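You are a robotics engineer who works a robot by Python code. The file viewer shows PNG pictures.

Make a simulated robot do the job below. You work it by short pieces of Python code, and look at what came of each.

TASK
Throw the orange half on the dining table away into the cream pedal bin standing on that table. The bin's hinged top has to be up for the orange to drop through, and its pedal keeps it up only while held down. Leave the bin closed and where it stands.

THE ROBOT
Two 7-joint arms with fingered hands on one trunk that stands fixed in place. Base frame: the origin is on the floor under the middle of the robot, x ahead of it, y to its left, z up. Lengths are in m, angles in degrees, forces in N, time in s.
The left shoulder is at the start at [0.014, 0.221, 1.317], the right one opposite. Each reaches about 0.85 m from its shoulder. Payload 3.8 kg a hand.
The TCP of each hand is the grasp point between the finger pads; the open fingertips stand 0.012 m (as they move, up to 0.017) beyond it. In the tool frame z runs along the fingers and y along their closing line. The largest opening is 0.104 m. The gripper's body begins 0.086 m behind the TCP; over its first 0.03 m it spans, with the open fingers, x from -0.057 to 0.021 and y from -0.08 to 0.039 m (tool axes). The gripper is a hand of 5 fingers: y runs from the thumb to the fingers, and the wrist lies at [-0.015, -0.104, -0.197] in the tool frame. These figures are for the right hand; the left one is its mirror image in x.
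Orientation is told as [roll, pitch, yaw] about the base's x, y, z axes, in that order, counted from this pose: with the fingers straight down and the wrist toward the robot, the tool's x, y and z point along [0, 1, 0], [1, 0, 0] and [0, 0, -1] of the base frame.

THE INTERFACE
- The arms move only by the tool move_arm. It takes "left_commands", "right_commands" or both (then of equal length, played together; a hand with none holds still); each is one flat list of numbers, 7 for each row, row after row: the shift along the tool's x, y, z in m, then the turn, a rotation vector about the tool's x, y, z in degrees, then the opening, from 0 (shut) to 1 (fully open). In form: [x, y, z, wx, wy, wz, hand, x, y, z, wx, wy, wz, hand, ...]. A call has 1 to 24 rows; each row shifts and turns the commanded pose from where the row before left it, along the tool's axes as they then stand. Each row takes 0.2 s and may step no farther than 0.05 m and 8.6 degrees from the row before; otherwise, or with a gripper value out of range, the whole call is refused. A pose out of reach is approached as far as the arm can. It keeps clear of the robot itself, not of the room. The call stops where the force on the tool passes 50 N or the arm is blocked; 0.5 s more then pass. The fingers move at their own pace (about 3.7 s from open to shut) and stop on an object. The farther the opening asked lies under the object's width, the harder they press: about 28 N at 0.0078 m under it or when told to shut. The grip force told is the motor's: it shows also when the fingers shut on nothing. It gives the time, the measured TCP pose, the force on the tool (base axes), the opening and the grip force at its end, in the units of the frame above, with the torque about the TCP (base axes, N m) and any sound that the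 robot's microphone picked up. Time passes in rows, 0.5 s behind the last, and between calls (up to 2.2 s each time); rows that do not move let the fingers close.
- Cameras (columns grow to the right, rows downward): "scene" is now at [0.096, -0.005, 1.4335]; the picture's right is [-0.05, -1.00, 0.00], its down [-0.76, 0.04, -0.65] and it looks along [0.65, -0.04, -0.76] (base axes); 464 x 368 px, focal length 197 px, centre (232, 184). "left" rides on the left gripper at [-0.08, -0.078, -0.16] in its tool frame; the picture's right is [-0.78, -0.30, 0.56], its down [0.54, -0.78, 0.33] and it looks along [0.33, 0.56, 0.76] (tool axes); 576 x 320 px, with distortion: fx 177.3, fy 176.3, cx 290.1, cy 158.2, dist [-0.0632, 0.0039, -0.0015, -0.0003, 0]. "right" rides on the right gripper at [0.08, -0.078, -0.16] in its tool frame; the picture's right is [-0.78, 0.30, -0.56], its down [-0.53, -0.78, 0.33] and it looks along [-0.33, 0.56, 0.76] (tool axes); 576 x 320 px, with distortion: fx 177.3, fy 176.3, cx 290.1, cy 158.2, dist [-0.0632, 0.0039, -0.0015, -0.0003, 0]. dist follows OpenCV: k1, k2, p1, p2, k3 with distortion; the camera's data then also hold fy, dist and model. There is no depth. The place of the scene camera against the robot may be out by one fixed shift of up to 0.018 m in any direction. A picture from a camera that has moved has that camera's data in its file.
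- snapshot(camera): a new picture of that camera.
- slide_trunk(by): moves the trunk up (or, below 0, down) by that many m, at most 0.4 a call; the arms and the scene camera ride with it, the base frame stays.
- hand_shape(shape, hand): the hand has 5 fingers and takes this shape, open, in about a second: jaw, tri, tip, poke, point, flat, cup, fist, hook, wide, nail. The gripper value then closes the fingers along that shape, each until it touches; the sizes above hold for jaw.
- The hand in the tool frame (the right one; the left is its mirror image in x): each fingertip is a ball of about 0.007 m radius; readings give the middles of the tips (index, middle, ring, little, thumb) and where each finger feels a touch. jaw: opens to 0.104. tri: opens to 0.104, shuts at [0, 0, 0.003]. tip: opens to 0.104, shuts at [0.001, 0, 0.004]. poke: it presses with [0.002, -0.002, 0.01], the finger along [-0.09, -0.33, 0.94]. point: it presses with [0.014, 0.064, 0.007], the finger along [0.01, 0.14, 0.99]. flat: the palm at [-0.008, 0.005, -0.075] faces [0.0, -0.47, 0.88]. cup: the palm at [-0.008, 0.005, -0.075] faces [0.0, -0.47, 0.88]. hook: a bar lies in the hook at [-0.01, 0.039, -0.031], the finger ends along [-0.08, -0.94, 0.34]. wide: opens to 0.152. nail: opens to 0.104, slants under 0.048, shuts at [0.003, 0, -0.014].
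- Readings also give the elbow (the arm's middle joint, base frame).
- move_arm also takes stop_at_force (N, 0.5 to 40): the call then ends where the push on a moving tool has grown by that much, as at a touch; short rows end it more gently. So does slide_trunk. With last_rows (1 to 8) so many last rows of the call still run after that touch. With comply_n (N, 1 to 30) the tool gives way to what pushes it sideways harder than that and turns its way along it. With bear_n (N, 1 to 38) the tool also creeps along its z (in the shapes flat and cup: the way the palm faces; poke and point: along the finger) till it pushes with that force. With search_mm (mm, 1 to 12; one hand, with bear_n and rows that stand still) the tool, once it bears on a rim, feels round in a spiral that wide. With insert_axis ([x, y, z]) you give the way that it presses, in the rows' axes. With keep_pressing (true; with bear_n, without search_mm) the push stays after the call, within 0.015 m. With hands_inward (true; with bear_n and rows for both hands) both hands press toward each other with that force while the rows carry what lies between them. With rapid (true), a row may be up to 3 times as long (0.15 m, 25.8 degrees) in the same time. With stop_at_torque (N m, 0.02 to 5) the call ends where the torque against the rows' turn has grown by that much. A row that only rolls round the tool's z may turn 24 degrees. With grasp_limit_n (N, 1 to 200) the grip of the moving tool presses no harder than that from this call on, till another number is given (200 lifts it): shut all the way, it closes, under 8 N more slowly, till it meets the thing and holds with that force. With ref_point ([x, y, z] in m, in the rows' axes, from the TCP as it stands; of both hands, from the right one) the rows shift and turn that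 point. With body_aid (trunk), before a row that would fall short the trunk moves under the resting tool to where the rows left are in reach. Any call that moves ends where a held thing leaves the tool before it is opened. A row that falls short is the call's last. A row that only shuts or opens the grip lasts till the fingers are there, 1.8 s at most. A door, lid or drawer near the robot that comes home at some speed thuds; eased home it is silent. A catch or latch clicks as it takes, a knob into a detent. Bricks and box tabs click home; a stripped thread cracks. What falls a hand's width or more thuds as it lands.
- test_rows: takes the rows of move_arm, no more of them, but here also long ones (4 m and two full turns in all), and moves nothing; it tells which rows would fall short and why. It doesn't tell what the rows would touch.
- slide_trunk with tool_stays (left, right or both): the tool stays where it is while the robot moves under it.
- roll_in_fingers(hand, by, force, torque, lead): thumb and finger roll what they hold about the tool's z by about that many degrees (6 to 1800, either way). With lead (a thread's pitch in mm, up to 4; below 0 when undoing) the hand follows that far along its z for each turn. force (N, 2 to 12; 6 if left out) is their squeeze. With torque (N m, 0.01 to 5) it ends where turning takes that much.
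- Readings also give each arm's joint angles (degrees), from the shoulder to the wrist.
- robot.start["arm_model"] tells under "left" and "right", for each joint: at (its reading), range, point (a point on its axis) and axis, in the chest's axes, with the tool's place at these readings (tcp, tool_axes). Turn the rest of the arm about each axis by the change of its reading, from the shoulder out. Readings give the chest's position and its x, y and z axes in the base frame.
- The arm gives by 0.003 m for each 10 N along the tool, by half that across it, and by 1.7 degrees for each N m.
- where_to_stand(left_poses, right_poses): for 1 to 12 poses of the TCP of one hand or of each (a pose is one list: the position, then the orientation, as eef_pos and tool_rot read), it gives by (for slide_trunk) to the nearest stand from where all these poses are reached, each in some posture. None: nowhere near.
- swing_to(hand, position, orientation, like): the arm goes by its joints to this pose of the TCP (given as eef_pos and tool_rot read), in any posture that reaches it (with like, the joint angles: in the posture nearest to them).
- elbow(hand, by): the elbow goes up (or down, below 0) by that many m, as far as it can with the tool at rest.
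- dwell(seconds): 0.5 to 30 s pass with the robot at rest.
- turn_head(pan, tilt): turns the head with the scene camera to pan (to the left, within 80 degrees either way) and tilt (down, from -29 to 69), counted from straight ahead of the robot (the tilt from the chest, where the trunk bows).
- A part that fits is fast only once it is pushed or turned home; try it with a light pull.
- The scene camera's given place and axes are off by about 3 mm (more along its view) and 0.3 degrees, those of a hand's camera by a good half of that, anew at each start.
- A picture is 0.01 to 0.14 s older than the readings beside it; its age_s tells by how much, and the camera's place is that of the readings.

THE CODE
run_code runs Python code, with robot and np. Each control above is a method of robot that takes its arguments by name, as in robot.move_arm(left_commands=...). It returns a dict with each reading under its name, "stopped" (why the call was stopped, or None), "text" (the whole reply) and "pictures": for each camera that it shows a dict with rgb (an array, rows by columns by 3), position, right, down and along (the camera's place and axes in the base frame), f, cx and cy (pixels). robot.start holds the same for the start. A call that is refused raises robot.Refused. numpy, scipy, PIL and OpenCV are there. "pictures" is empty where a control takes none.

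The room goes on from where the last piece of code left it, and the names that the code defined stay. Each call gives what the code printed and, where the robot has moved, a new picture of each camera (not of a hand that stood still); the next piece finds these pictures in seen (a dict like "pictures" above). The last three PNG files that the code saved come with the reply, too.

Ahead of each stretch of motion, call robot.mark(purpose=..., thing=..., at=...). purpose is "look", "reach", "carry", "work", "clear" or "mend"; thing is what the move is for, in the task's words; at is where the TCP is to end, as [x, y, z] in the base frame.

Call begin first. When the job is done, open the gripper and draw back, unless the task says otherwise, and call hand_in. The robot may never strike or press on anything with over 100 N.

Request:
begin()

```text
The code runs in /workdir/runs/start0.
time: 0.0
left_eef_pos: [0.5801, 0.1405, 1.4179]
left_tool_rot: [-0.1, 0.0, 0.1]
left_ft_force: [0.2, 0.5, 0.4]
left_ft_torque: [-0.01, -0.03, 0.01]
left_grip_width: 0.1038
left_grasp_force: 0.0
left_shape: jaw
left_fingertips: [[-0.0058, 0.0582, 0.0032], [0.0111, 0.0599, 0.005], [0.0287, 0.0595, -0.0005], [0.0431, 0.0569, -0.0195], [0.0001, -0.0584, 0.0024]]
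left_joint angles: [111.1, 25.7, -67.4, 65.5, 69.9, -97.1, 35.7]
left_elbow: [0.2667, 0.3228, 1.4245]
right_eef_pos: [0.4359, -0.2834, 1.4119]
right_tool_rot: [0.0, -0.1, 0.0]
right_ft_force: [-0.1, -0.1, 0.3]
right_ft_torque: [-0.02, 0.0, 0.01]
right_grip_width: 0.1035
right_grasp_force: 0.0
right_shape: jaw
right_fingertips: [[0.0056, 0.0584, 0.0033], [-0.0106, 0.0588, 0.0044], [-0.0281, 0.059, 0.0001], [-0.0422, 0.057, -0.0197], [0.0006, -0.0598, 0.0021]]
right_joint angles: [101.0, 58.8, -49.3, 101.8, -100.3, 109.4, -143.6]
right_elbow: [0.1772, -0.4591, 1.3648]
trunk travel left (down, up): [-0.387, 0.069]
chest position: [-0.0249, 0.0005, 1.3173]
chest axes: [[0.9999, 0.0002, -0.0143], [-0.0002, 1.0, 0.0], [0.0143, 0.0, 0.9999]]
head pan, tilt: [-3.1, 48.7]
at 0 s; pictures: scene, right, left
```

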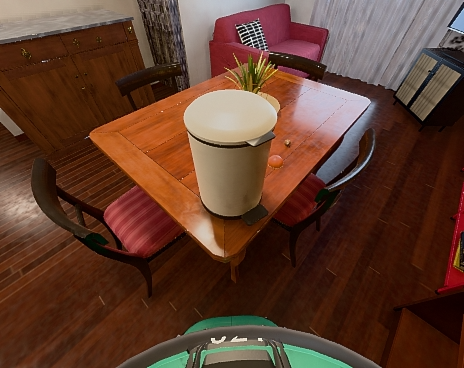

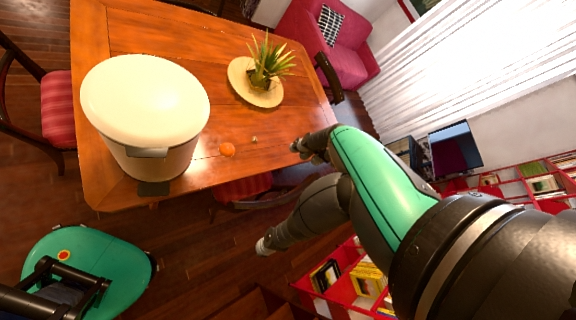

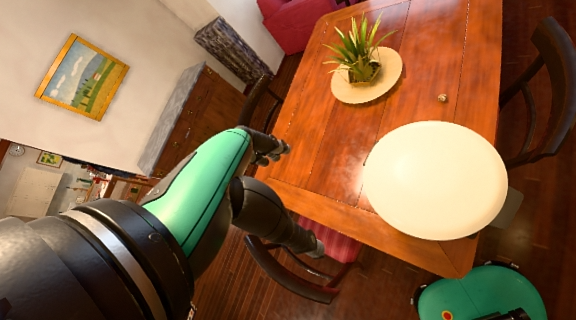

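```python
from PIL import Image
import cv2, json
S=robot.start
print(S.keys())
P=S['pictures']
for k,v in P.items():
    print(k,{a:(b if a!='rgb' else b.shape) for a,b in v.items()})
print(json.dumps(S['arm_model'],default=str))
def crop(pic,box,s,name):
    im=Image.fromarray(pic['rgb']).crop(box); im=im.resize((im.width*s,im.height*s),Image.BICUBIC); im.save(name)
crop(P['scene'],(170,70,320,270),6,'a.png')
crop(P['right'],(60,40,300,220),5,'b.png')
crop(P['left'],(340,60,560,290),5,'c.png')
```

```text
dict_keys(['stopped', 'text', 'time', 'left_eef_pos', 'left_tool_rot', 'left_ft_force', 'left_ft_torque', 'left_grip_width', 'left_grasp_force', 'left_shape', 'left_fingertips', 'left_joint angles', 'left_elbow', 'right_eef_pos', 'right_tool_rot', 'right_ft_force', 'right_ft_torque', 'right_grip_width', 'right_grasp_force', 'right_shape', 'right_fingertips', 'right_joint angles', 'right_elbow', 'trunk travel left (down, up)', 'chest position', 'chest axes', 'head pan, tilt', 'pictures', 'arm_model'])
scene {'position': array([ 0.096 , -0.005 ,  1.4335]), 'right': array([-5.460e-02, -9.985e-01,  7.000e-04]), 'down': array([-0.7594,  0.0411, -0.6494]), 'along': array([ 0.6484, -0.036 , -0.7605]), 'f': 196.9, 'cx': 232.0, 'cy': 184.0, 'age_s': 0.131, 'rgb': (368, 464, 3)}
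right {'position': array([ 0.3579, -0.2033,  1.5721]), 'right': array([ 0.2978, -0.7767,  0.555 ]), 'down': array([-0.7765, -0.5353, -0.3326]), 'along': array([ 0.5554, -0.3319, -0.7625]), 'f': 177.3, 'cx': 290.1, 'cy': 158.2, 'fy': 176.3, 'dist': array([-0.0632,  0.0039, -0.0015, -0.0003,  0.    ]), 'model': 'radial', 'age_s': 0.118, 'rgb': (320, 576, 3)}
left {'position': array([0.5024, 0.0607, 1.5779]), 'right': array([-0.2938, -0.7782, -0.5551]), 'down': array([-0.7783,  0.5319, -0.3337]), 'along': array([ 0.555 ,  0.334 , -0.7619]), 'f': 177.3, 'cx': 290.1, 'cy': 158.2, 'fy': 176.3, 'dist': array([-0.0632,  0.0039, -0.0015, -0.0003,  0.    ]), 'model': 'radial', 'age_s': 0.116, 'rgb': (320, 576, 3)}
{"left": {"at": [111.05, 25.66, -67.38, 65.5, 69.9, -97.07, 35.69], "range": [[-66.0, 170.0], [-23.0, 147.0], [-147.0, 147.0], [2.0, 144.0], [-164.0, 164.0], [-115.0, 115.0], [-172.0, 172.0]], "point": [[0.0397, 0.1521, 0.0002], [0.0397, 0.2212, 0.0002], [0.1134, 0.2591, 0.0286], [0.2923, 0.323, 0.1097], [0.3711, 0.2843, 0.1744], [0.4965, 0.1554, 0.3063], [0.5302, 0.1554, 0.2629]], "axis": [[0.0, -1.0, 0.0], [-0.3594, 0.0, 0.9332], [-0.8411, -0.4331, -0.324], [0.4872, -0.3467, -0.8015], [-0.5624, 0.5776, -0.5917], [-0.4599, -0.8132, -0.3566], [-0.6127, 0.0, 0.7903]], "slides": [false, false, false, false, false, false, false], "tcp": [0.6037, 0.1404, 0.1106], "tool_axes": [[-0.0014, 1.0, -0.001], [0.9999, 0.0014, 0.0138], [0.0138, -0.001, -0.9999]]}, "right": {"at": [101.01, 58.79, -49.27, 101.82, -100.34, 109.38, -143.61], "range": [[-66.0, 170.0], [-23.0, 147.0], [-147.0, 147.0], [2.0, 144.0], [-164.0, 164.0], [-115.0, 115.0], [-172.0, 172.0]], "point": [[0.0397, -0.152, 0.0003], [0.0397, -0.221, 0.0003], [0.0843, -0.296, 0.009], [0.2034, -0.4592, 0.0518], [0.2628, -0.4228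, 0.1357], [0.3512, -0.298, 0.298], [0.3849, -0.298, 0.2546]], "axis": [[0.0, -1.0, 0.0], [0.1912, 0.0, -0.9816], [0.5087, -0.8552, 0.0991], [-0.6926, -0.3381, 0.6372], [0.3964, 0.5596, 0.7278], [-0.4685, 0.8051, -0.3639], [0.6132, -0.0002, -0.7899]], "slides": [false, false, false, false, false, false, false], "tcp": [0.4585, -0.283, 0.1023], "tool_axes": [[0.0002, 1.0, -0.0001], [0.9999, -0.0002, 0.0144], [0.0144, -0.0001, -0.9999]]}}
at 0 s; pictures: a.png, b.png, c.png
```

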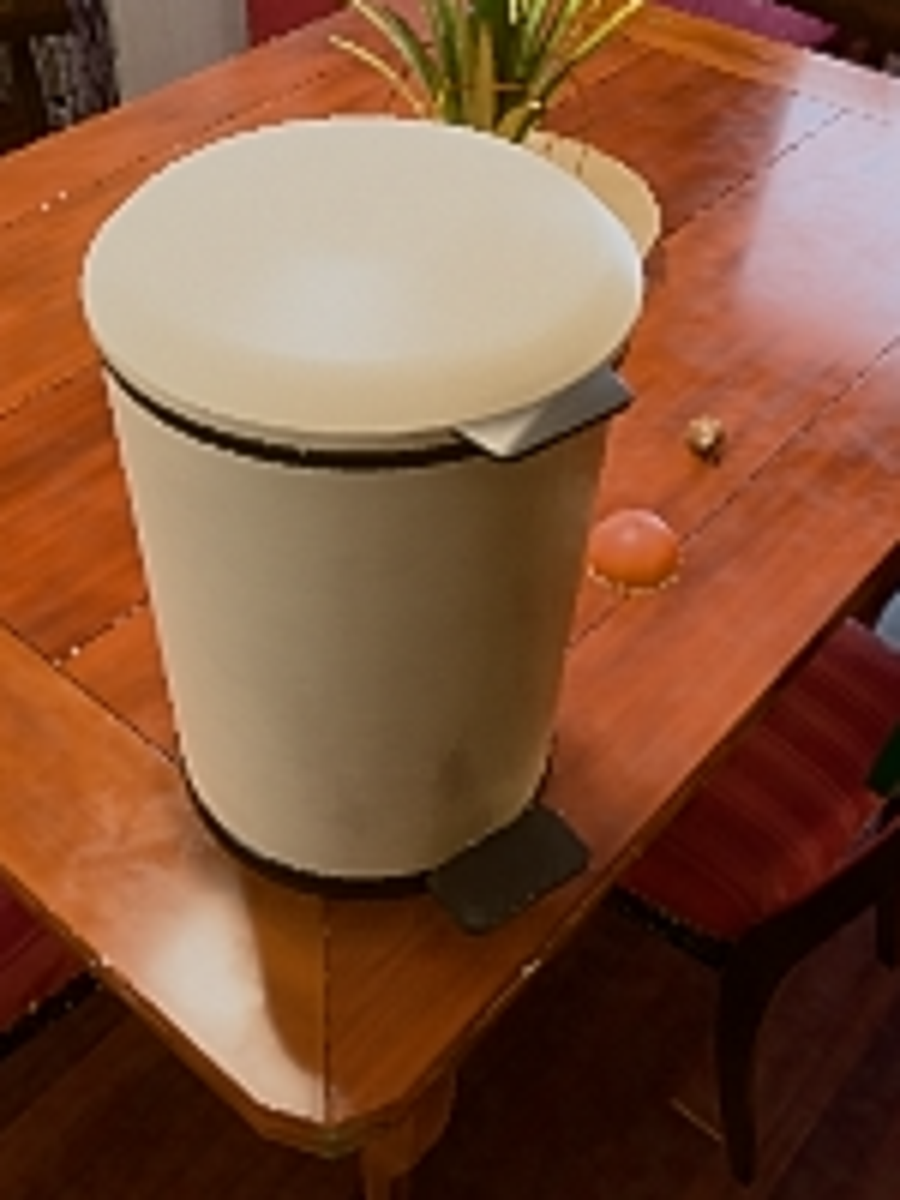

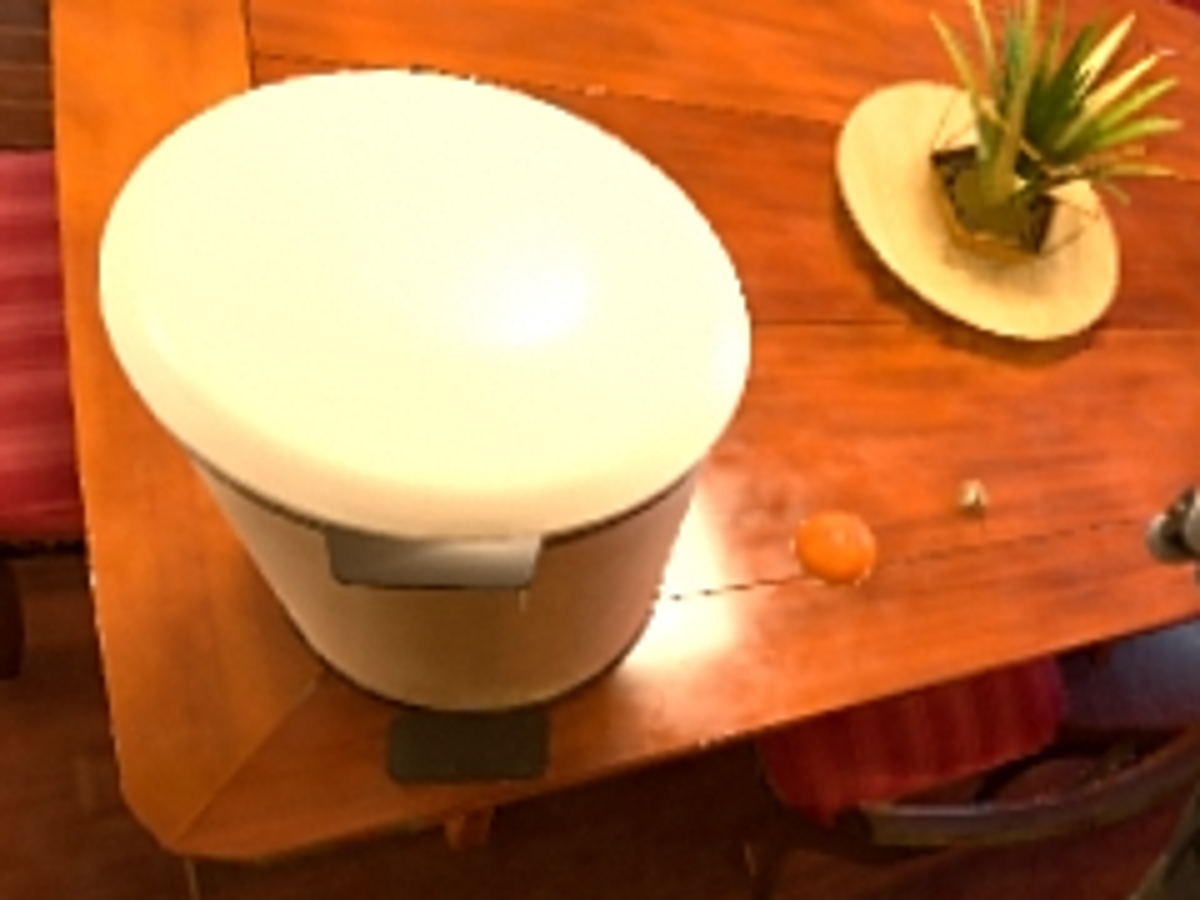

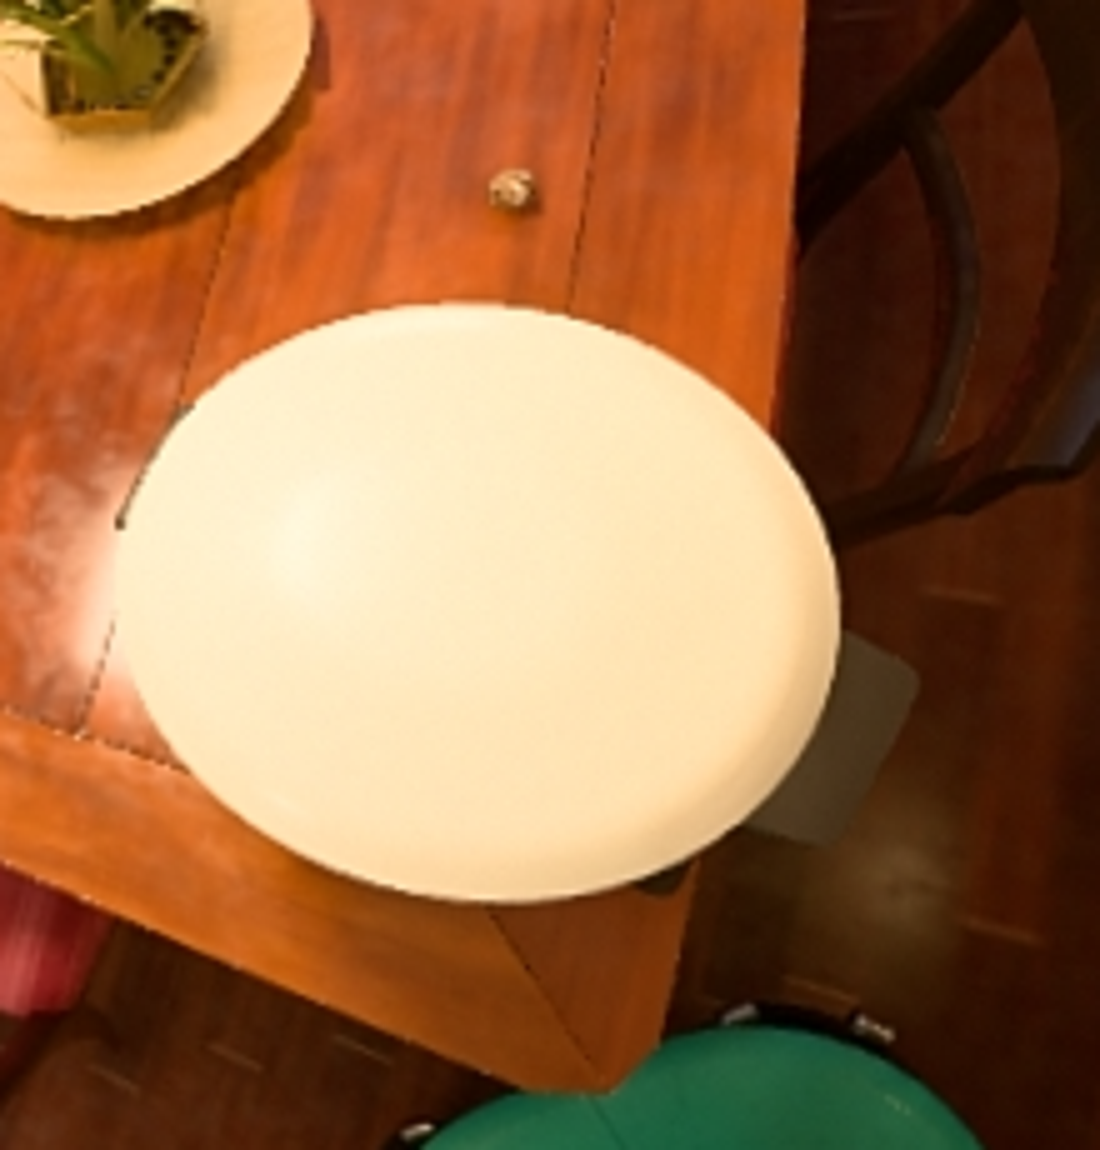

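```python
def ray(pic,u,v):
    if 'dist' in pic:
        K=np.array([[pic['f'],0,pic['cx']],[0,pic['fy'],pic['cy']],[0,0,1]])
        x,y=cv2.undistortPointsIter(np.array([[[u,v]]],float),K,np.array(pic['dist']),None,None,(3,100,1e-9))[0,0]
    else:
        x,y=(u-pic['cx'])/pic['f'],(v-pic['cy'])/pic['f']
    d=x*pic['right']+y*pic['down']+pic['along']
    return np.array(pic['position']),d/np.linalg.norm(d)
def proj(pic,X):
    X=np.atleast_2d(X)-pic['position']
    c=np.stack([X@pic['right'],X@pic['down'],X@pic['along']],1)
    K=np.array([[pic['f'],0,pic['cx']],[0,pic.get('fy',pic['f']),pic['cy']],[0,0,1]])
    return cv2.projectPoints(c,np.zeros(3),np.zeros(3),K,np.array(pic.get('dist',np.zeros(5)),float))[0][:,0]
def tri(*obs):
    A=np.zeros((3,3));b=np.zeros(3);R=[ray(*o) for o in obs]
    for p,d in R:
        M=np.eye(3)-np.outer(d,d);A+=M;b+=M@p
    X=np.linalg.solve(A,b)
    return X.round(4),[round(float(np.linalg.norm(np.cross(X-p,d))),4) for p,d in R]
def onz(pic,u,v,z):
    p,d=ray(pic,u,v);return (p+d*(z-p[2])/d[2]).round(4)
sc=lambda x,y:(P['scene'],170+x/6-.5,70+y/6-.5)
rc=lambda x,y:(P['right'],60+x/5-.5,40+y/5-.5)
lc=lambda x,y:(P['left'],340+x/5-.5,60+y/5-.5)
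print('nut',tri(sc(705,436),rc(971,497),lc(512,189)),tri(rc(971,497),lc(512,189)))
print('orange',tri(sc(634,550),rc(836,548)))
print('tab L',tri(sc(503,459),rc(335,582),lc(835,848)),tri(rc(335,582),lc(835,848)))
print('tab R',tri(sc(634,400),rc(530,586),lc(922,675)),tri(rc(530,586),lc(922,675)))
print('pedal L',tri(sc(470,938),rc(388,783)))
print('pedal R',tri(sc(594,860),rc(548,778)))
print('pedal inL',tri(sc(425,880),rc(390,715)))
print('pedal inR',tri(sc(540,802),rc(550,708)))
print('corner',tri(sc(325,1122),rc(170,848),lc(612,1088)),tri(rc(170,848),lc(612,1088)))
print('seam',tri(sc(55,662),rc(250,58),lc(82,735)))
```

```text
nut (array([ 0.8725, -0.3111,  0.828 ]), [0.0094, 0.0075, 0.0046]) (array([ 0.8699, -0.3043,  0.8354]), [0.0037, 0.0037])
orange (array([ 0.7346, -0.2274,  0.8345]), [0.0065, 0.0065])
tab L (array([ 0.447 , -0.0673,  1.1523]), [0.0053, 0.0039, 0.0027]) (array([ 0.4477, -0.0645,  1.1533]), [0.0018, 0.0018])
tab R (array([ 0.4815, -0.1226,  1.1524]), [0.0065, 0.0045, 0.0024]) (array([ 0.4825, -0.119 ,  1.1551]), [0.0007, 0.0007])
pedal L (array([ 0.4127, -0.0712,  0.8498]), [0.0047, 0.0047])
pedal R (array([ 0.459 , -0.1482,  0.8494]), [0.0047, 0.0047])
pedal inL (array([ 0.4484, -0.0482,  0.855 ]), [0.0058, 0.0058])
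pedal inR (array([ 0.5006, -0.1224,  0.8507]), [0.005, 0.005])
corner (array([0.3318, 0.0119, 0.804 ]), [0.0039, 0.0053, 0.0039]) (array([0.3337, 0.0128, 0.8123]), [0.0039, 0.0039])
seam (array([0.6353, 0.1799, 0.9702]), [0.0898, 0.0961, 0.0114])
at 0 s; pictures: none, as the robot has not moved
```

```python
def gcrop(pic,box,s,name,pts=None,step=10):
    im=Image.fromarray(pic['rgb']).crop(box); im=np.array(im.resize((im.width*s,im.height*s),Image.BICUBIC))
    for u in range((box[0]//step+1)*step,box[2],step):
        x=int((u+.5-box[0])*s); cv2.line(im,(x,0),(x,8),(0,255,255),1); cv2.putText(im,str(u),(x-12,20),0,.4,(0,255,255),1)
    for v in range((box[1]//step+1)*step,box[3],step):
        y=int((v+.5-box[1])*s); cv2.line(im,(0,y),(8,y),(0,255,255),1); cv2.putText(im,str(v),(10,y+4),0,.4,(0,255,255),1)
    if pts is not None:
        for u,v in proj(pic,pts):
            cv2.circle(im,(int((u+.5-box[0])*s),int((v+.5-box[1])*s)),2,(0,80,255),-1)
    Image.fromarray(im).save(name)
from scipy.optimize import least_squares
obs={'nut':[sc(705,436),rc(971,497),lc(512,189)],'orange':[sc(634,550),rc(836,548)],
'tabL':[sc(503,459),rc(335,582),lc(835,848)],'tabR':[sc(634,400),rc(530,586),lc(922,675)],
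'pL':[sc(470,938),rc(388,783)],'pR':[sc(594,860),rc(548,778)],'corner':[sc(325,1122),rc(170,848),lc(612,1088)],
'seam':[sc(178,762),rc(325,672)],}
del obs['seam']
obs['seam2']=[sc(55,662),lc(82,735)]
names=list(obs)
from scipy.spatial.transform import Rotation as Rot
def adj(pic,sh,rv):
    q=dict(pic);R=Rot.from_rotvec(np.radians(rv)).as_matrix()
    q['position']=pic['position']+sh
    for k in('right','down','along'):q[k]=R@pic[k]
    return q
cams=['scene','right','left']
def res(x):
    Q={id(P[c]):adj(P[c],x[6*i:6*i+3],x[6*i+3:6*i+6]) for i,c in enumerate(cams)}
    r=[]
    for j,n in enumerate(names):
        X=x[18+3*j:21+3*j]
        for p,u,v in obs[n]: r+=list((proj(Q[id(p)],X)[0]-[u,v])/0.5)
    r+=list(x[:3]/.009)+list(x[3:6]/.25)+list(x[6:9]/.0015)+list(x[9:12]/.15)+list(x[12:15]/.0015)+list(x[15:18]/.15)
    return r
x0=np.r_[np.zeros(18),np.concatenate([tri(*obs[n])[0] for n in names])]
o=least_squares(res,x0,x_scale='jac');print(o.cost,o.x[:18].reshape(3,6).round(4))
for j,n in enumerate(names):print(n,o.x[18+3*j:21+3*j].round(4))
print(np.round(o.fun,1))
Q={c:adj(P[c],o.x[6*i:6*i+3],o.x[6*i+3:6*i+6]) for i,c in enumerate(cams)}
```

```text
5.921278505416001 [[ 5.800e-03  5.400e-03 -2.300e-03 -1.130e-02 -5.690e-02  3.062e-01]
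 [ 1.000e-04 -3.000e-04 -3.000e-04 -9.630e-02 -1.092e-01 -8.540e-02]
 [-3.000e-04  2.000e-04  4.000e-04  8.290e-02  1.457e-01 -3.050e-02]]
nut [ 0.872  -0.3071  0.8309]
orange [ 0.7442 -0.2251  0.8268]
tabL [ 0.4477 -0.0646  1.1532]
tabR [ 0.4821 -0.1196  1.1536]
pL [ 0.4173 -0.0681  0.846 ]
pR [ 0.4642 -0.1454  0.8453]
corner [0.3331 0.0137 0.8096]
seam2 [0.6639 0.1972 0.8131]
[-0.5 -0.1  0.7  0.   0.2  0.4 -0.3 -0.2  0.1  0.3  0.2  0.3  0.1 -0.5
  0.1  0.2 -0.3 -0.3 -0.7  0.9 -0.1 -0.8 -0.  -0.   0.   0.   0.1  0.1
 -0.1 -0.2  0.7  0.   0.6 -0.6 -0.5  1.2 -0.2  0.   0.2 -0.1  0.6  0.6
 -0.3 -0.  -0.2  1.2  0.1 -0.2 -0.2 -0.6 -0.7 -0.6 -0.2  0.1  0.2  0.6
  1.  -0.2]
at 0 s; pictures: none, as the robot has not moved
```

```python
sq=lambda x,y:(Q['scene'],170+x/6-.5,70+y/6-.5)
rq=lambda x,y:(Q['right'],60+x/5-.5,40+y/5-.5)
lq=lambda x,y:(Q['left'],340+x/5-.5,60+y/5-.5)
lid=[sq(83,280),sq(644,280),sq(130,195),sq(180,412),sq(330,450),sq(600,200),
rq(100,270),rq(750,340),rq(400,70),rq(200,110),rq(600,130),rq(700,225),rq(430,538),rq(200,457),rq(620,512),
lq(115,560),lq(840,620),lq(470,303),lq(510,903),lq(250,365),lq(700,368),lq(760,815),lq(250,822)]
def fitc(pts,x0,z=None):
    def f(x):
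        zz=x[3] if z is None else z
        return [np.linalg.norm((lambda p,d:(p+d*(zz-p[2])/d[2]))(*ray(*o))[:2]-x[:2])-x[2] for o in pts]
    o=least_squares(f,x0);return o.x.round(4),np.round(o.fun,4)
print(fitc(lid,[.55,0,.12,1.16]))
base=[sq(182,775),sq(215,838),sq(270,880),sq(340,897),sq(410,895),sq(548,785),sq(553,760)]
print(fitc(base,[.55,0,.12],0.811))
for z in (.811,.82):
  print(fitc([sq(590,570),sq(605,585),sq(635,593),sq(665,585),sq(682,560)],[.74,-.22,.03],z), fitc([rq(795,548),rq(805,572),rq(835,586),rq(862,580),rq(877,552)],[.74,-.22,.03],z))
for n,a in dict(pL=(sq(470,938),rq(388,783)),pR=(sq(594,860),rq(548,778)),iL=(sq(425,880),rq(390,715)),iR=(sq(540,802),rq(550,708))).items(): print(n,tri(*a))
print('hinge',onz(*lq(120,527),1.15),onz(*lq(185,405),1.15))
gcrop(P['scene'],(255,130,305,180),18,'a.png')
gcrop(P['right'],(210,125,270,170),18,'b.png')
gcrop(P['scene'],(0,0,464,368),3,'c.png',step=20)
```

```text
(array([ 0.5847, -0.0171,  0.1244,  1.1543]), array([-0.0027,  0.0005,  0.0034,  0.0026,  0.0062,  0.004 , -0.0019,
       -0.0007,  0.0015,  0.0013,  0.0007, -0.0044, -0.0027, -0.0014,
       -0.0016, -0.0005, -0.0014,  0.0007, -0.0018, -0.0018,  0.0019,
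        0.0004, -0.0023]))
(array([ 0.5888, -0.0185,  0.1239]), array([-0.0001, -0.0003,  0.0009, -0.0006, -0.    , -0.0001,  0.0001]))
(array([ 0.7515, -0.2284,  0.0371]), array([-0.0009,  0.001 ,  0.0007, -0.0014,  0.0007])) (array([ 0.7528, -0.2254,  0.0375]), array([-0.0006,  0.0009, -0.0002, -0.0004,  0.0003]))
(array([ 0.7421, -0.2251,  0.0365]), array([-0.0009,  0.001 ,  0.0007, -0.0014,  0.0006])) (array([ 0.7482, -0.2251,  0.0371]), array([-0.0006,  0.0009, -0.0002, -0.0004,  0.0003]))
pL (array([ 0.4173, -0.0682,  0.846 ]), [0.0, 0.0])
pR (array([ 0.4642, -0.1455,  0.8454]), [0.0003, 0.0003])
iL (array([ 0.4533, -0.0449,  0.8507]), [0.0011, 0.0011])
iR (array([ 0.5061, -0.1195,  0.8461]), [0.0, 0.0])
hinge [0.6717 0.0736 1.15  ] [0.7093 0.0164 1.15  ]
at 0 s; pictures: a.png, b.png, c.png
```

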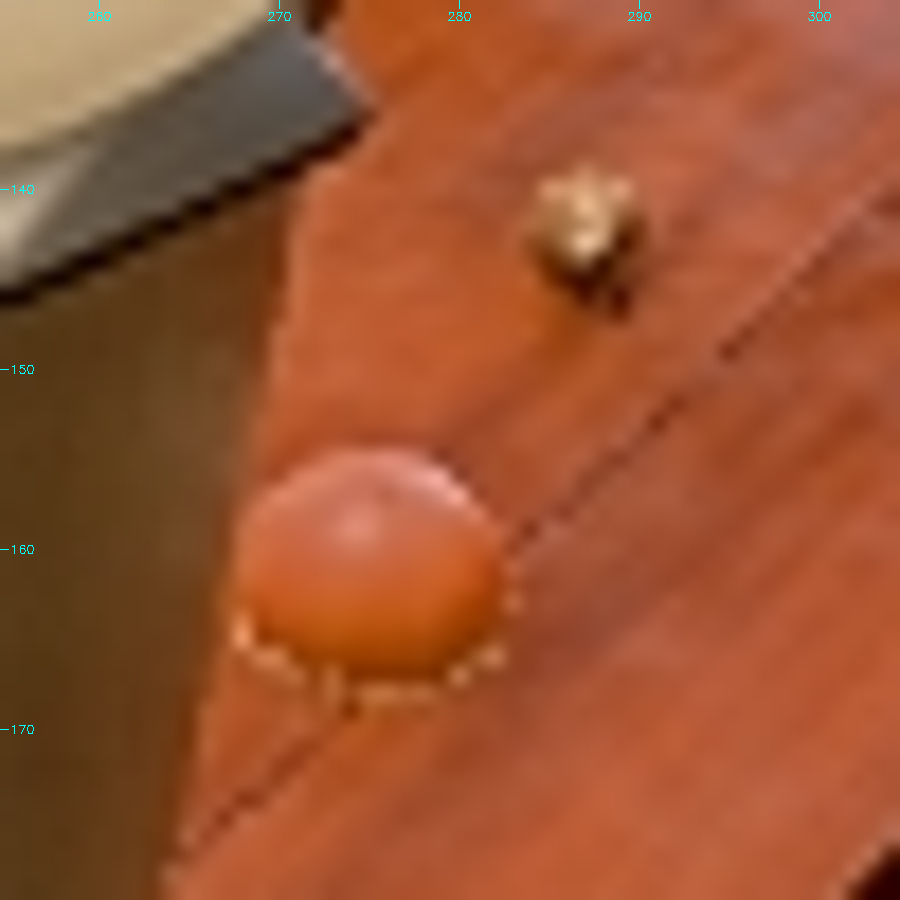

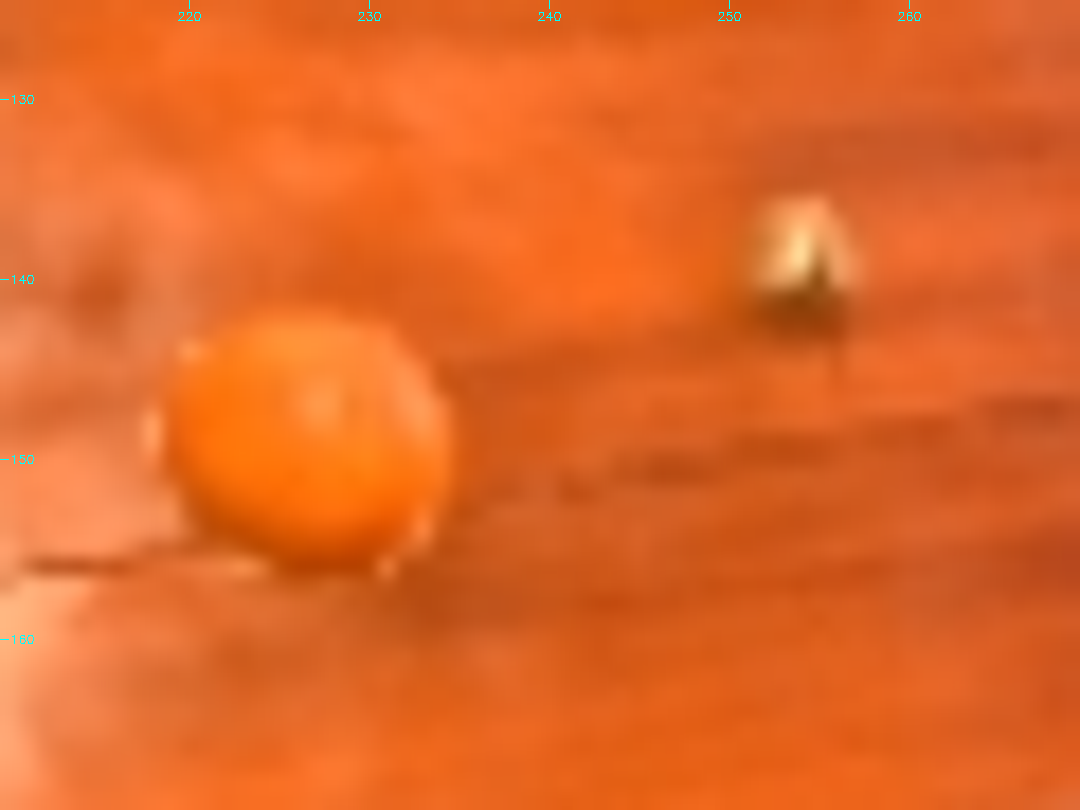

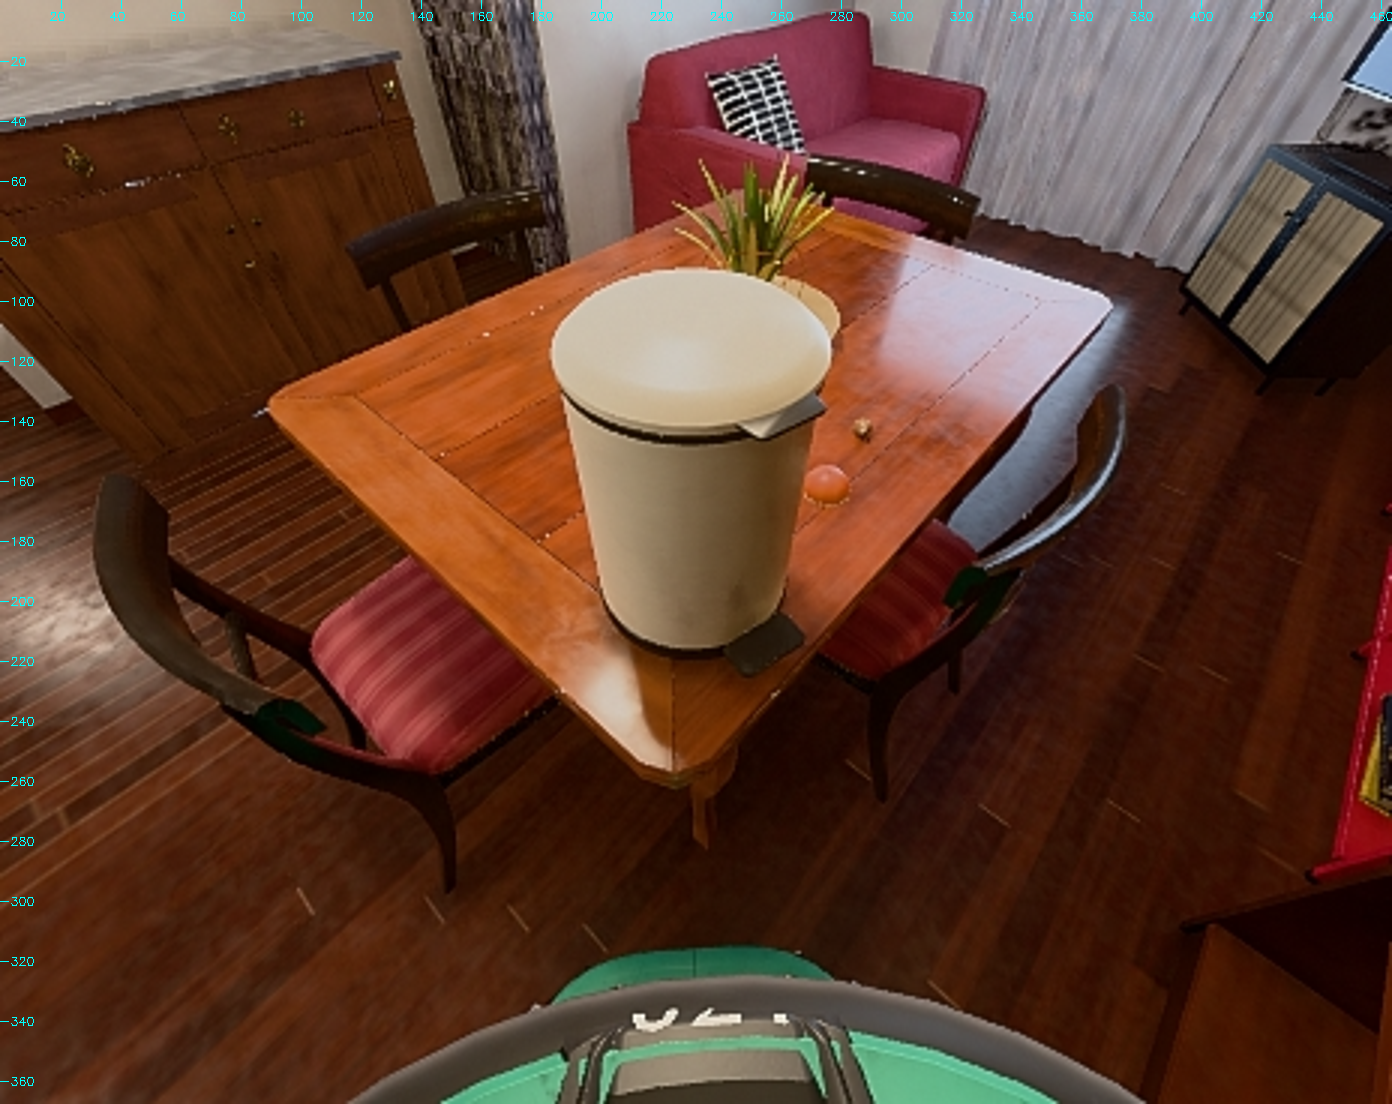

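```python
R0=np.array([[0,1,0],[1,0,0],[0,0,-1.]]).T
def RM(rpy): return Rot.from_euler('xyz',rpy,degrees=True).as_matrix()@R0
def RPY(R): return Rot.from_matrix(R@R0.T).as_euler('xyz',degrees=True)
for yaw in (-20,0,15,30,50):
    print(yaw,robot.where_to_stand(right_poses=[[.752,-.227,.824,0,0,yaw]])['text'])
for rp in ([0,-30,0],[0,-30,15],[0,-30,31],[0,-20,31],[0,-40,0]):
    print(rp,robot.where_to_stand(left_poses=[[.453,-.099,.83]+rp])['text'])
print(robot.where_to_stand(left_poses=[[.453,-.099,.83,0,-30,20]]*2,right_poses=[[.752,-.227,.824,0,0,0],[.56,-.04,1.19,0,-15,31]]))
```

```text
-20 by: -0.3
0 by: -0.3
15 by: -0.3
30 by: -0.3
50 by: None
[0, -30, 0] by: -0.1
[0, -30, 15] by: -0.1
[0, -30, 31] by: -0.2
[0, -20, 31] by: -0.2
[0, -40, 0] by: -0.1
{'stopped': None, 'text': 'by: -0.3', 'by': -0.3, 'pictures': {}}
at 0 s; pictures: scene
```

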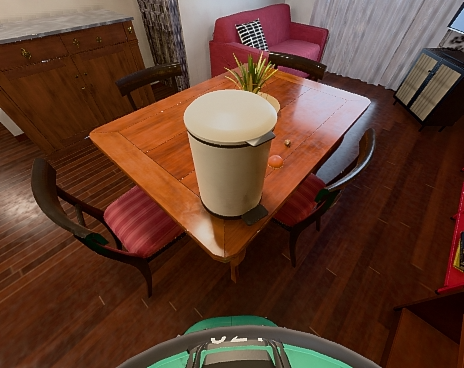

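```python
def bright(pic,g=0.55):
    q=dict(pic);q['rgb']=(255*(pic['rgb']/255.)**g).astype(np.uint8);return q
gcrop(bright(Q['scene']),(270,115,400,280),7,'a.png')
gcrop(bright(Q['right']),(190,150,350,250),7,'b.png')
gcrop(bright(Q['left']),(470,0,576,200),6,'c.png')
```

```text
at 0 s; pictures: a.png, b.png, c.png
```

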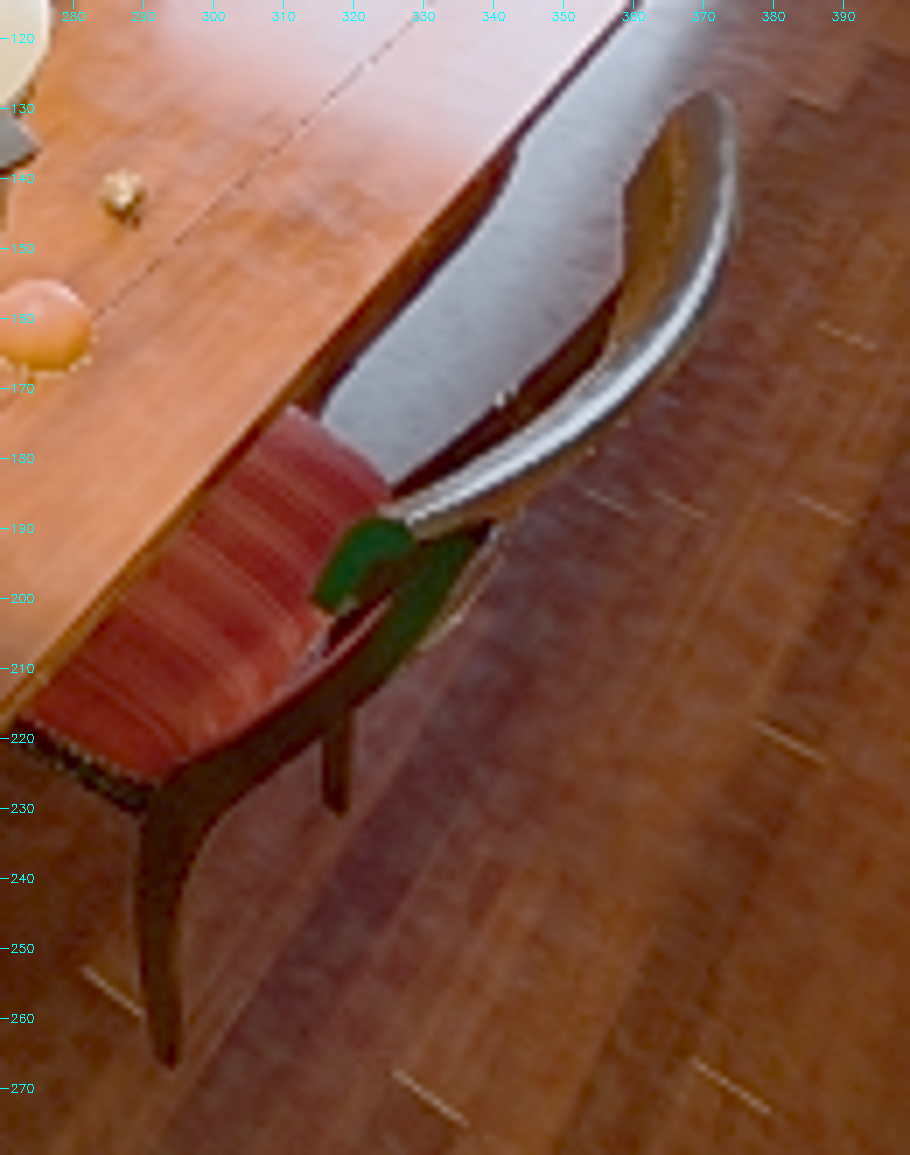

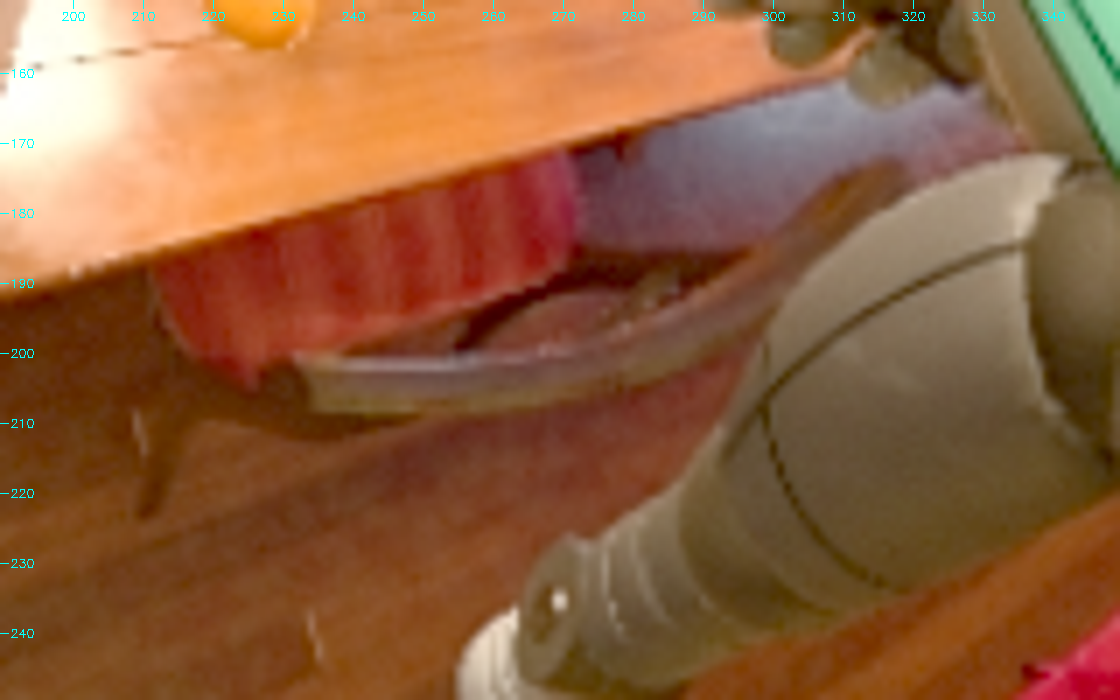

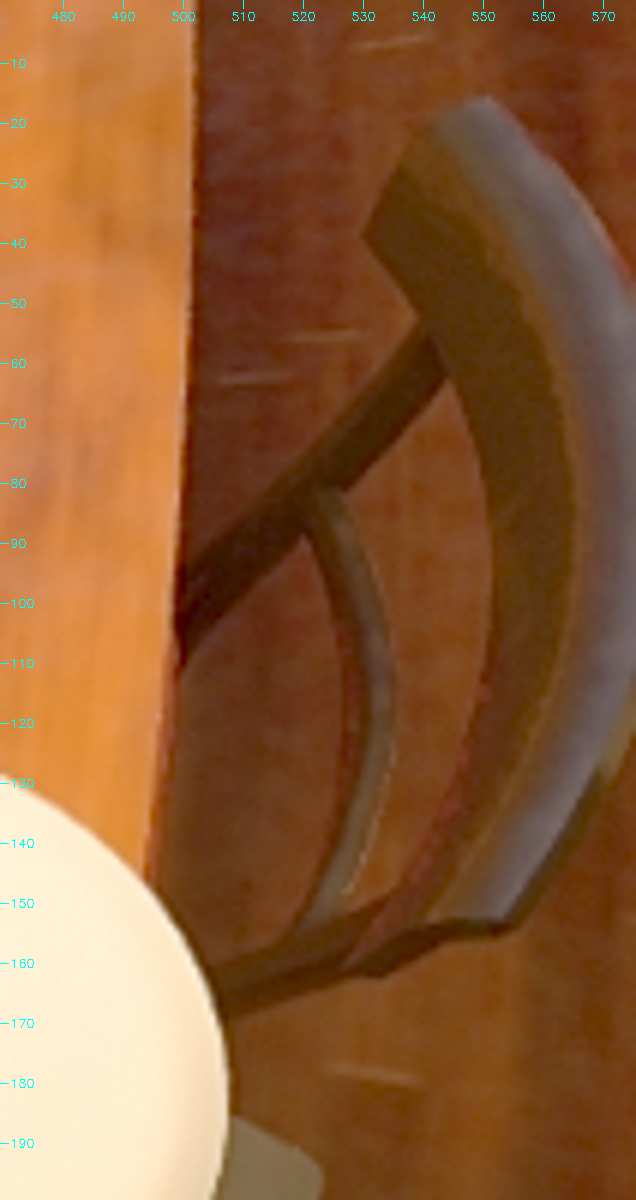

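```python
print('chair near',tri((Q['scene'],326,189),(Q['right'],233,204),(Q['left'],550,152)))
print('chair far',tri((Q['scene'],371,128),(Q['left'],548,17)))
print('left chair',onz(Q['scene'],90,233,.88),onz(Q['scene'],38,160,.88))
AM=S['arm_model']
def fk(h,q,st=None,dz=0):
    st=st or S
    m=AM[h];T=np.eye(4);pts=[]
    for i in range(7):
        p=np.array(m['point'][i]);a=np.array(m['axis'][i]);a/=np.linalg.norm(a)
        pts.append((T@np.r_[p,1])[:3])
        R=Rot.from_rotvec(a*np.radians(q[i]-m['at'][i])).as_matrix()
        D=np.eye(4);D[:3,:3]=R;D[:3,3]=p-R@p;T=T@D
    C=np.array(st['chest axes']).T;c=np.array(st['chest position'])+[0,0,dz]
    return C@(T@np.r_[m['tcp'],1])[:3]+c, C@T[:3,:3]@np.array(m['tool_axes']).T, np.array(pts)@C.T+c
def ik(h,p,R,q0,st=None,dz=0,w=2e-5):
    rg=np.array(AM[h]['range'])
    def f(q):
        a,b,_=fk(h,q,st,dz)
        return np.r_[a-p,.3*Rot.from_matrix(b@R.T).as_rotvec(),w*(q-q0)]
    o=least_squares(f,np.clip(q0,rg[:,0]+2.1,rg[:,1]-2.1),bounds=(rg[:,0]+2,rg[:,1]-2))
    return o.x,np.linalg.norm(o.fun[:6])
def rows_from(poses,op):
    out=[]
    for i in range(1,len(poses)):
        (p,R),(p2,R2)=poses[i-1],poses[i]
        out+=list(R.T@(p2-p))+list(np.degrees(Rot.from_matrix(R.T@R2).as_rotvec()))+[op if np.isscalar(op) else op[i-1]]
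    return [float(x) for x in out]
from scipy.spatial.transform import Slerp
from scipy.special import comb
def path(ctrl,Ra,Rb,n,ease=.6):
    ctrl=np.array(ctrl,float);k=len(ctrl)-1
    t=np.linspace(0,1,400);B=sum(comb(k,i)*((1-t)**(k-i)*t**i)[:,None]*ctrl[i] for i in range(k+1))
    L=np.r_[0,np.cumsum(np.linalg.norm(np.diff(B,axis=0),axis=1))]
    u=np.linspace(0,1,n+1);u=np.clip((1-ease)*u+ease*(3*u*u-2*u**3),0,1)
    sl=Slerp([0,1],Rot.from_matrix([Ra,Rb]))
    return [(np.array([np.interp(s*L[-1],L,B[:,j]) for j in range(3)]),sl(s).as_matrix()) for s in u]
cur=lambda st,h:(np.array(st[h+'_eef_pos']),RM(st[h+'_tool_rot']))
for h in('left','right'):print(fk(h,S[h+'_joint angles'])[0],fk(h,S[h+'_joint angles'])[2].round(3))
p,R=cur(S,'right')
for yaw in(0,15):
  pa=path([p,[.745,-.227,1.124]],R,RM([0,0,yaw]),14)
  print(robot.test_rows(right_commands=rows_from(pa,1))['text'])
  q=np.array(S['right_joint angles'])
  for a,b in pa[::2]:
    q,e=ik('right',a,b,q);print(a.round(3),q.round(),round(e,4),fk('right',q)[2][3].round(3))
p,R=cur(S,'left')
pa=path([p,[.45,-.10,1.135]],R,RM([0,-30,15]),14)
print(robot.test_rows(left_commands=rows_from(pa,1))['text'])
q=np.array(S['left_joint angles'])
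for a,b in pa[::2]:
    q,e=ik('left',a,b,q);print(a.round(3),q.round(),round(e,4),fk('left',q)[2][3].round(3))
```

```text
chair near (array([ 0.5277, -0.3537,  0.8886]), [0.0023, 0.0029, 0.002])
chair far (array([ 0.8744, -0.6956,  0.8968]), [0.0001, 0.0001])
left chair [0.3983 0.4168 0.88  ] [0.7411 0.7663 0.88  ]
[0.58020147 0.1415082  1.41961315] [[0.015 0.153 1.317]
 [0.015 0.222 1.317]
 [0.089 0.26  1.344]
 [0.269 0.324 1.423]
 [0.348 0.285 1.487]
 [0.476 0.156 1.617]
 [0.509 0.156 1.573]]
[ 0.43502887 -0.28247778  1.41273148] [[ 0.015 -0.151  1.317]
 [ 0.015 -0.22   1.317]
 [ 0.06  -0.295  1.325]
 [ 0.179 -0.459  1.366]
 [ 0.24  -0.422  1.449]
 [ 0.331 -0.298  1.61 ]
 [ 0.364 -0.298  1.566]]
every row is in reach
right fingertips at the last pose, as now bent (base frame): [[0.801, -0.221, 1.121], [0.802, -0.238, 1.12], [0.802, -0.255, 1.124], [0.8, -0.27, 1.143], [0.684, -0.227, 1.122]]
[ 0.436 -0.283  1.412] [ 101.   59.  -49.  102. -100.  109. -144.] 0.0 [ 0.179 -0.459  1.365]
[ 0.464 -0.278  1.386] [  98.   58.  -51.  101. -103.  105. -144.] 0.0 [ 0.185 -0.457  1.356]
[ 0.508 -0.27   1.345] [  93.   56.  -55.   98. -108.   98. -145.] 0.0 [ 0.198 -0.448  1.342]
[ 0.562 -0.26   1.295] [  89.   51.  -58.   91. -113.   90. -147.] 0.0 [ 0.219 -0.431  1.327]
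[ 0.619 -0.25   1.241] [  86.   44.  -62.   79. -118.   82. -150.] 0.0 [ 0.244 -0.404  1.312]
[ 0.673 -0.24   1.191] [  84.   35.  -65.   63. -121.   73. -155.] 0.0 [ 0.27  -0.364  1.301]
[ 0.717 -0.232  1.15 ] [  85.   23.  -66.   43. -121.   65. -162.] 0.0 [ 0.293 -0.312  1.299]
[ 0.745 -0.227  1.124] [  92.   13.  -94.   20.  -92.   53. -170.] 0.0045 [ 0.306 -0.256  1.32 ]
right hand would fall short: row 12, 13, 14 (row 12: joint 7 at its end (1 is at the shoulder); short by 0.028 m and 1.0 degrees; the last pose is in reach with the trunk moved by -0.15 m; with body_aid the robot looks for a place from which the rows are in reach)
right fingertips at the last pose, as now bent (base frame): [[0.797, -0.206, 1.121], [0.803, -0.222, 1.12], [0.807, -0.239, 1.124], [0.809, -0.254, 1.143], [0.686, -0.242, 1.122]]
[ 0.436 -0.283  1.412] [ 101.   59.  -49.  102. -100.  109. -144.] 0.0 [ 0.179 -0.459  1.365]
[ 0.464 -0.278  1.386] [  97.   58.  -51.  101. -103.  104. -146.] 0.0 [ 0.184 -0.457  1.355]
[ 0.508 -0.27   1.345] [  93.   56.  -54.   97. -106.   97. -149.] 0.0 [ 0.197 -0.45   1.341]
[ 0.562 -0.26   1.295] [  88.   51.  -57.   90. -110.   88. -154.] 0.0 [ 0.217 -0.433  1.324]
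[ 0.619 -0.25   1.241] [  85.   44.  -60.   77. -113.   79. -161.] 0.0 [ 0.242 -0.406  1.309]
[ 0.673 -0.24   1.191] [  84.   35.  -62.   60. -114.   71. -170.] 0.0 [ 0.269 -0.365  1.299]
[ 0.717 -0.232  1.15 ] [  97.   30.  -98.   50.  -90.   52. -170.] 0.0193 [ 0.281 -0.341  1.341]
[ 0.745 -0.227  1.124] [  95.   26. -100.   45.  -90.   47. -170.] 0.0379 [ 0.29  -0.323  1.33 ]
every row is in reach
left fingertips at the last pose, as now bent (base frame): [[0.501, -0.092, 1.162], [0.498, -0.076, 1.162], [0.492, -0.059, 1.166], [0.477, -0.048, 1.181], [0.401, -0.113, 1.105]]
[0.58  0.14  1.418] [111.  26. -67.  66.  70. -97.  36.] 0.0 [0.269 0.324 1.422]
[0.568 0.119 1.392] [108.  28. -68.  77.  68. -96.  45.] 0.0 [0.27  0.337 1.407]
[0.55  0.084 1.352] [104.  30. -71.  90.  62. -95.  57.] 0.0 [0.272 0.343 1.388]
[0.527 0.042 1.303] [100.  28. -75. 101.  54. -96.  71.] 0.0 [0.281 0.335 1.37 ]
[ 0.503 -0.002  1.25 ] [  97.   22.  -81.  108.   43. -100.   85.] 0.0 [0.294 0.306 1.352]
[ 0.48  -0.044  1.201] [  94.   14.  -88.  109.   34. -105.   96.] 0.0 [0.305 0.264 1.332]
[ 0.462 -0.078  1.161] [  90.    5.  -94.  105.   28. -109.  104.] 0.0 [0.308 0.219 1.313]
[ 0.45  -0.1    1.135] [  88.   -1.  -98.  102.   24. -112.  109.] 0.0 [0.306 0.189 1.298]
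at 0 s; pictures: scene
```

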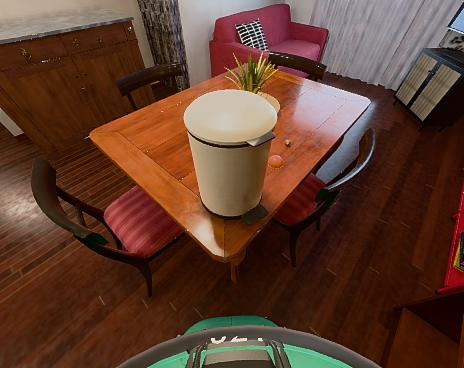

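```python
for z in (1.12,.97,.822):
    print(z,[(x,robot.where_to_stand(right_poses=[[x,-.227,z,0,0,0]])['by']) for x in (.70,.72,.74,.75,.76,.77,.78,.80,.83,.86)])
p,R=cur(S,'right')
for rp in([0,0,0],[8,0,0],[8,-2,-5],[8,-2,-10],[8,-2,5]):
  pa=path([p,[.752,-.222,1.122]],R,RM(rp),14)
  print(rp,robot.test_rows(right_commands=rows_from(pa,1))['text'])
```

```text
1.12 [(0.7, -0.1), (0.72, -0.2), (0.74, None), (0.75, None), (0.76, None), (0.77, None), (0.78, None), (0.8, None), (0.83, None), (0.86, None)]
0.97 [(0.7, -0.3), (0.72, -0.3), (0.74, -0.3), (0.75, -0.3), (0.76, -0.3), (0.77, -0.3), (0.78, None), (0.8, None), (0.83, None), (0.86, None)]
0.822 [(0.7, -0.3), (0.72, -0.3), (0.74, -0.3), (0.75, -0.3), (0.76, -0.3), (0.77, -0.3), (0.78, -0.3), (0.8, -0.3), (0.83, None), (0.86, None)]
[0, 0, 0] right hand would fall short: row 14 (row 14: joint 7 at its end (1 is at the shoulder); short by 0.013 m and 0.0 degrees; the last pose is in reach with the trunk moved by -0.1 m; with body_aid the robot looks for a place from which the rows are in reach)
right fingertips at the last pose, as now bent (base frame): [[0.808, -0.216, 1.119], [0.809, -0.233, 1.118], [0.809, -0.25, 1.122], [0.807, -0.265, 1.141], [0.691, -0.222, 1.12]]
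[8, 0, 0] right hand would fall short: row 14 (row 14: joint 7 at its end (1 is at the shoulder); short by 0.015 m and 0.0 degrees; the last pose is in reach with the trunk moved by -0.1 m; with body_aid the robot looks for a place from which the rows are in reach)
right fingertips at the last pose, as now bent (base frame): [[0.808, -0.215, 1.12], [0.809, -0.232, 1.117], [0.809, -0.25, 1.118], [0.807, -0.267, 1.135], [0.691, -0.222, 1.12]]
[8, -2, -5] every row is in reach
right fingertips at the last pose, as now bent (base frame): [[0.808, -0.221, 1.122], [0.808, -0.238, 1.119], [0.806, -0.255, 1.12], [0.802, -0.272, 1.137], [0.691, -0.217, 1.118]]
[8, -2, -10] every row is in reach
right fingertips at the last pose, as now bent (base frame): [[0.808, -0.225, 1.122], [0.806, -0.242, 1.119], [0.803, -0.259, 1.12], [0.798, -0.276, 1.137], [0.692, -0.211, 1.118]]
[8, -2, 5] right hand would fall short: row 13, 14 (row 13: joint 7 at its end (1 is at the shoulder); short by 0.01 m and 0.0 degrees; the last pose is in reach with the trunk moved by -0.1 m; with body_aid the robot looks for a place from which the rows are in reach)
right fingertips at the last pose, as now bent (base frame): [[0.807, -0.21, 1.122], [0.81, -0.227, 1.119], [0.811, -0.244, 1.12], [0.81, -0.262, 1.137], [0.691, -0.227, 1.118]]
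at 0 s; pictures: scene
```

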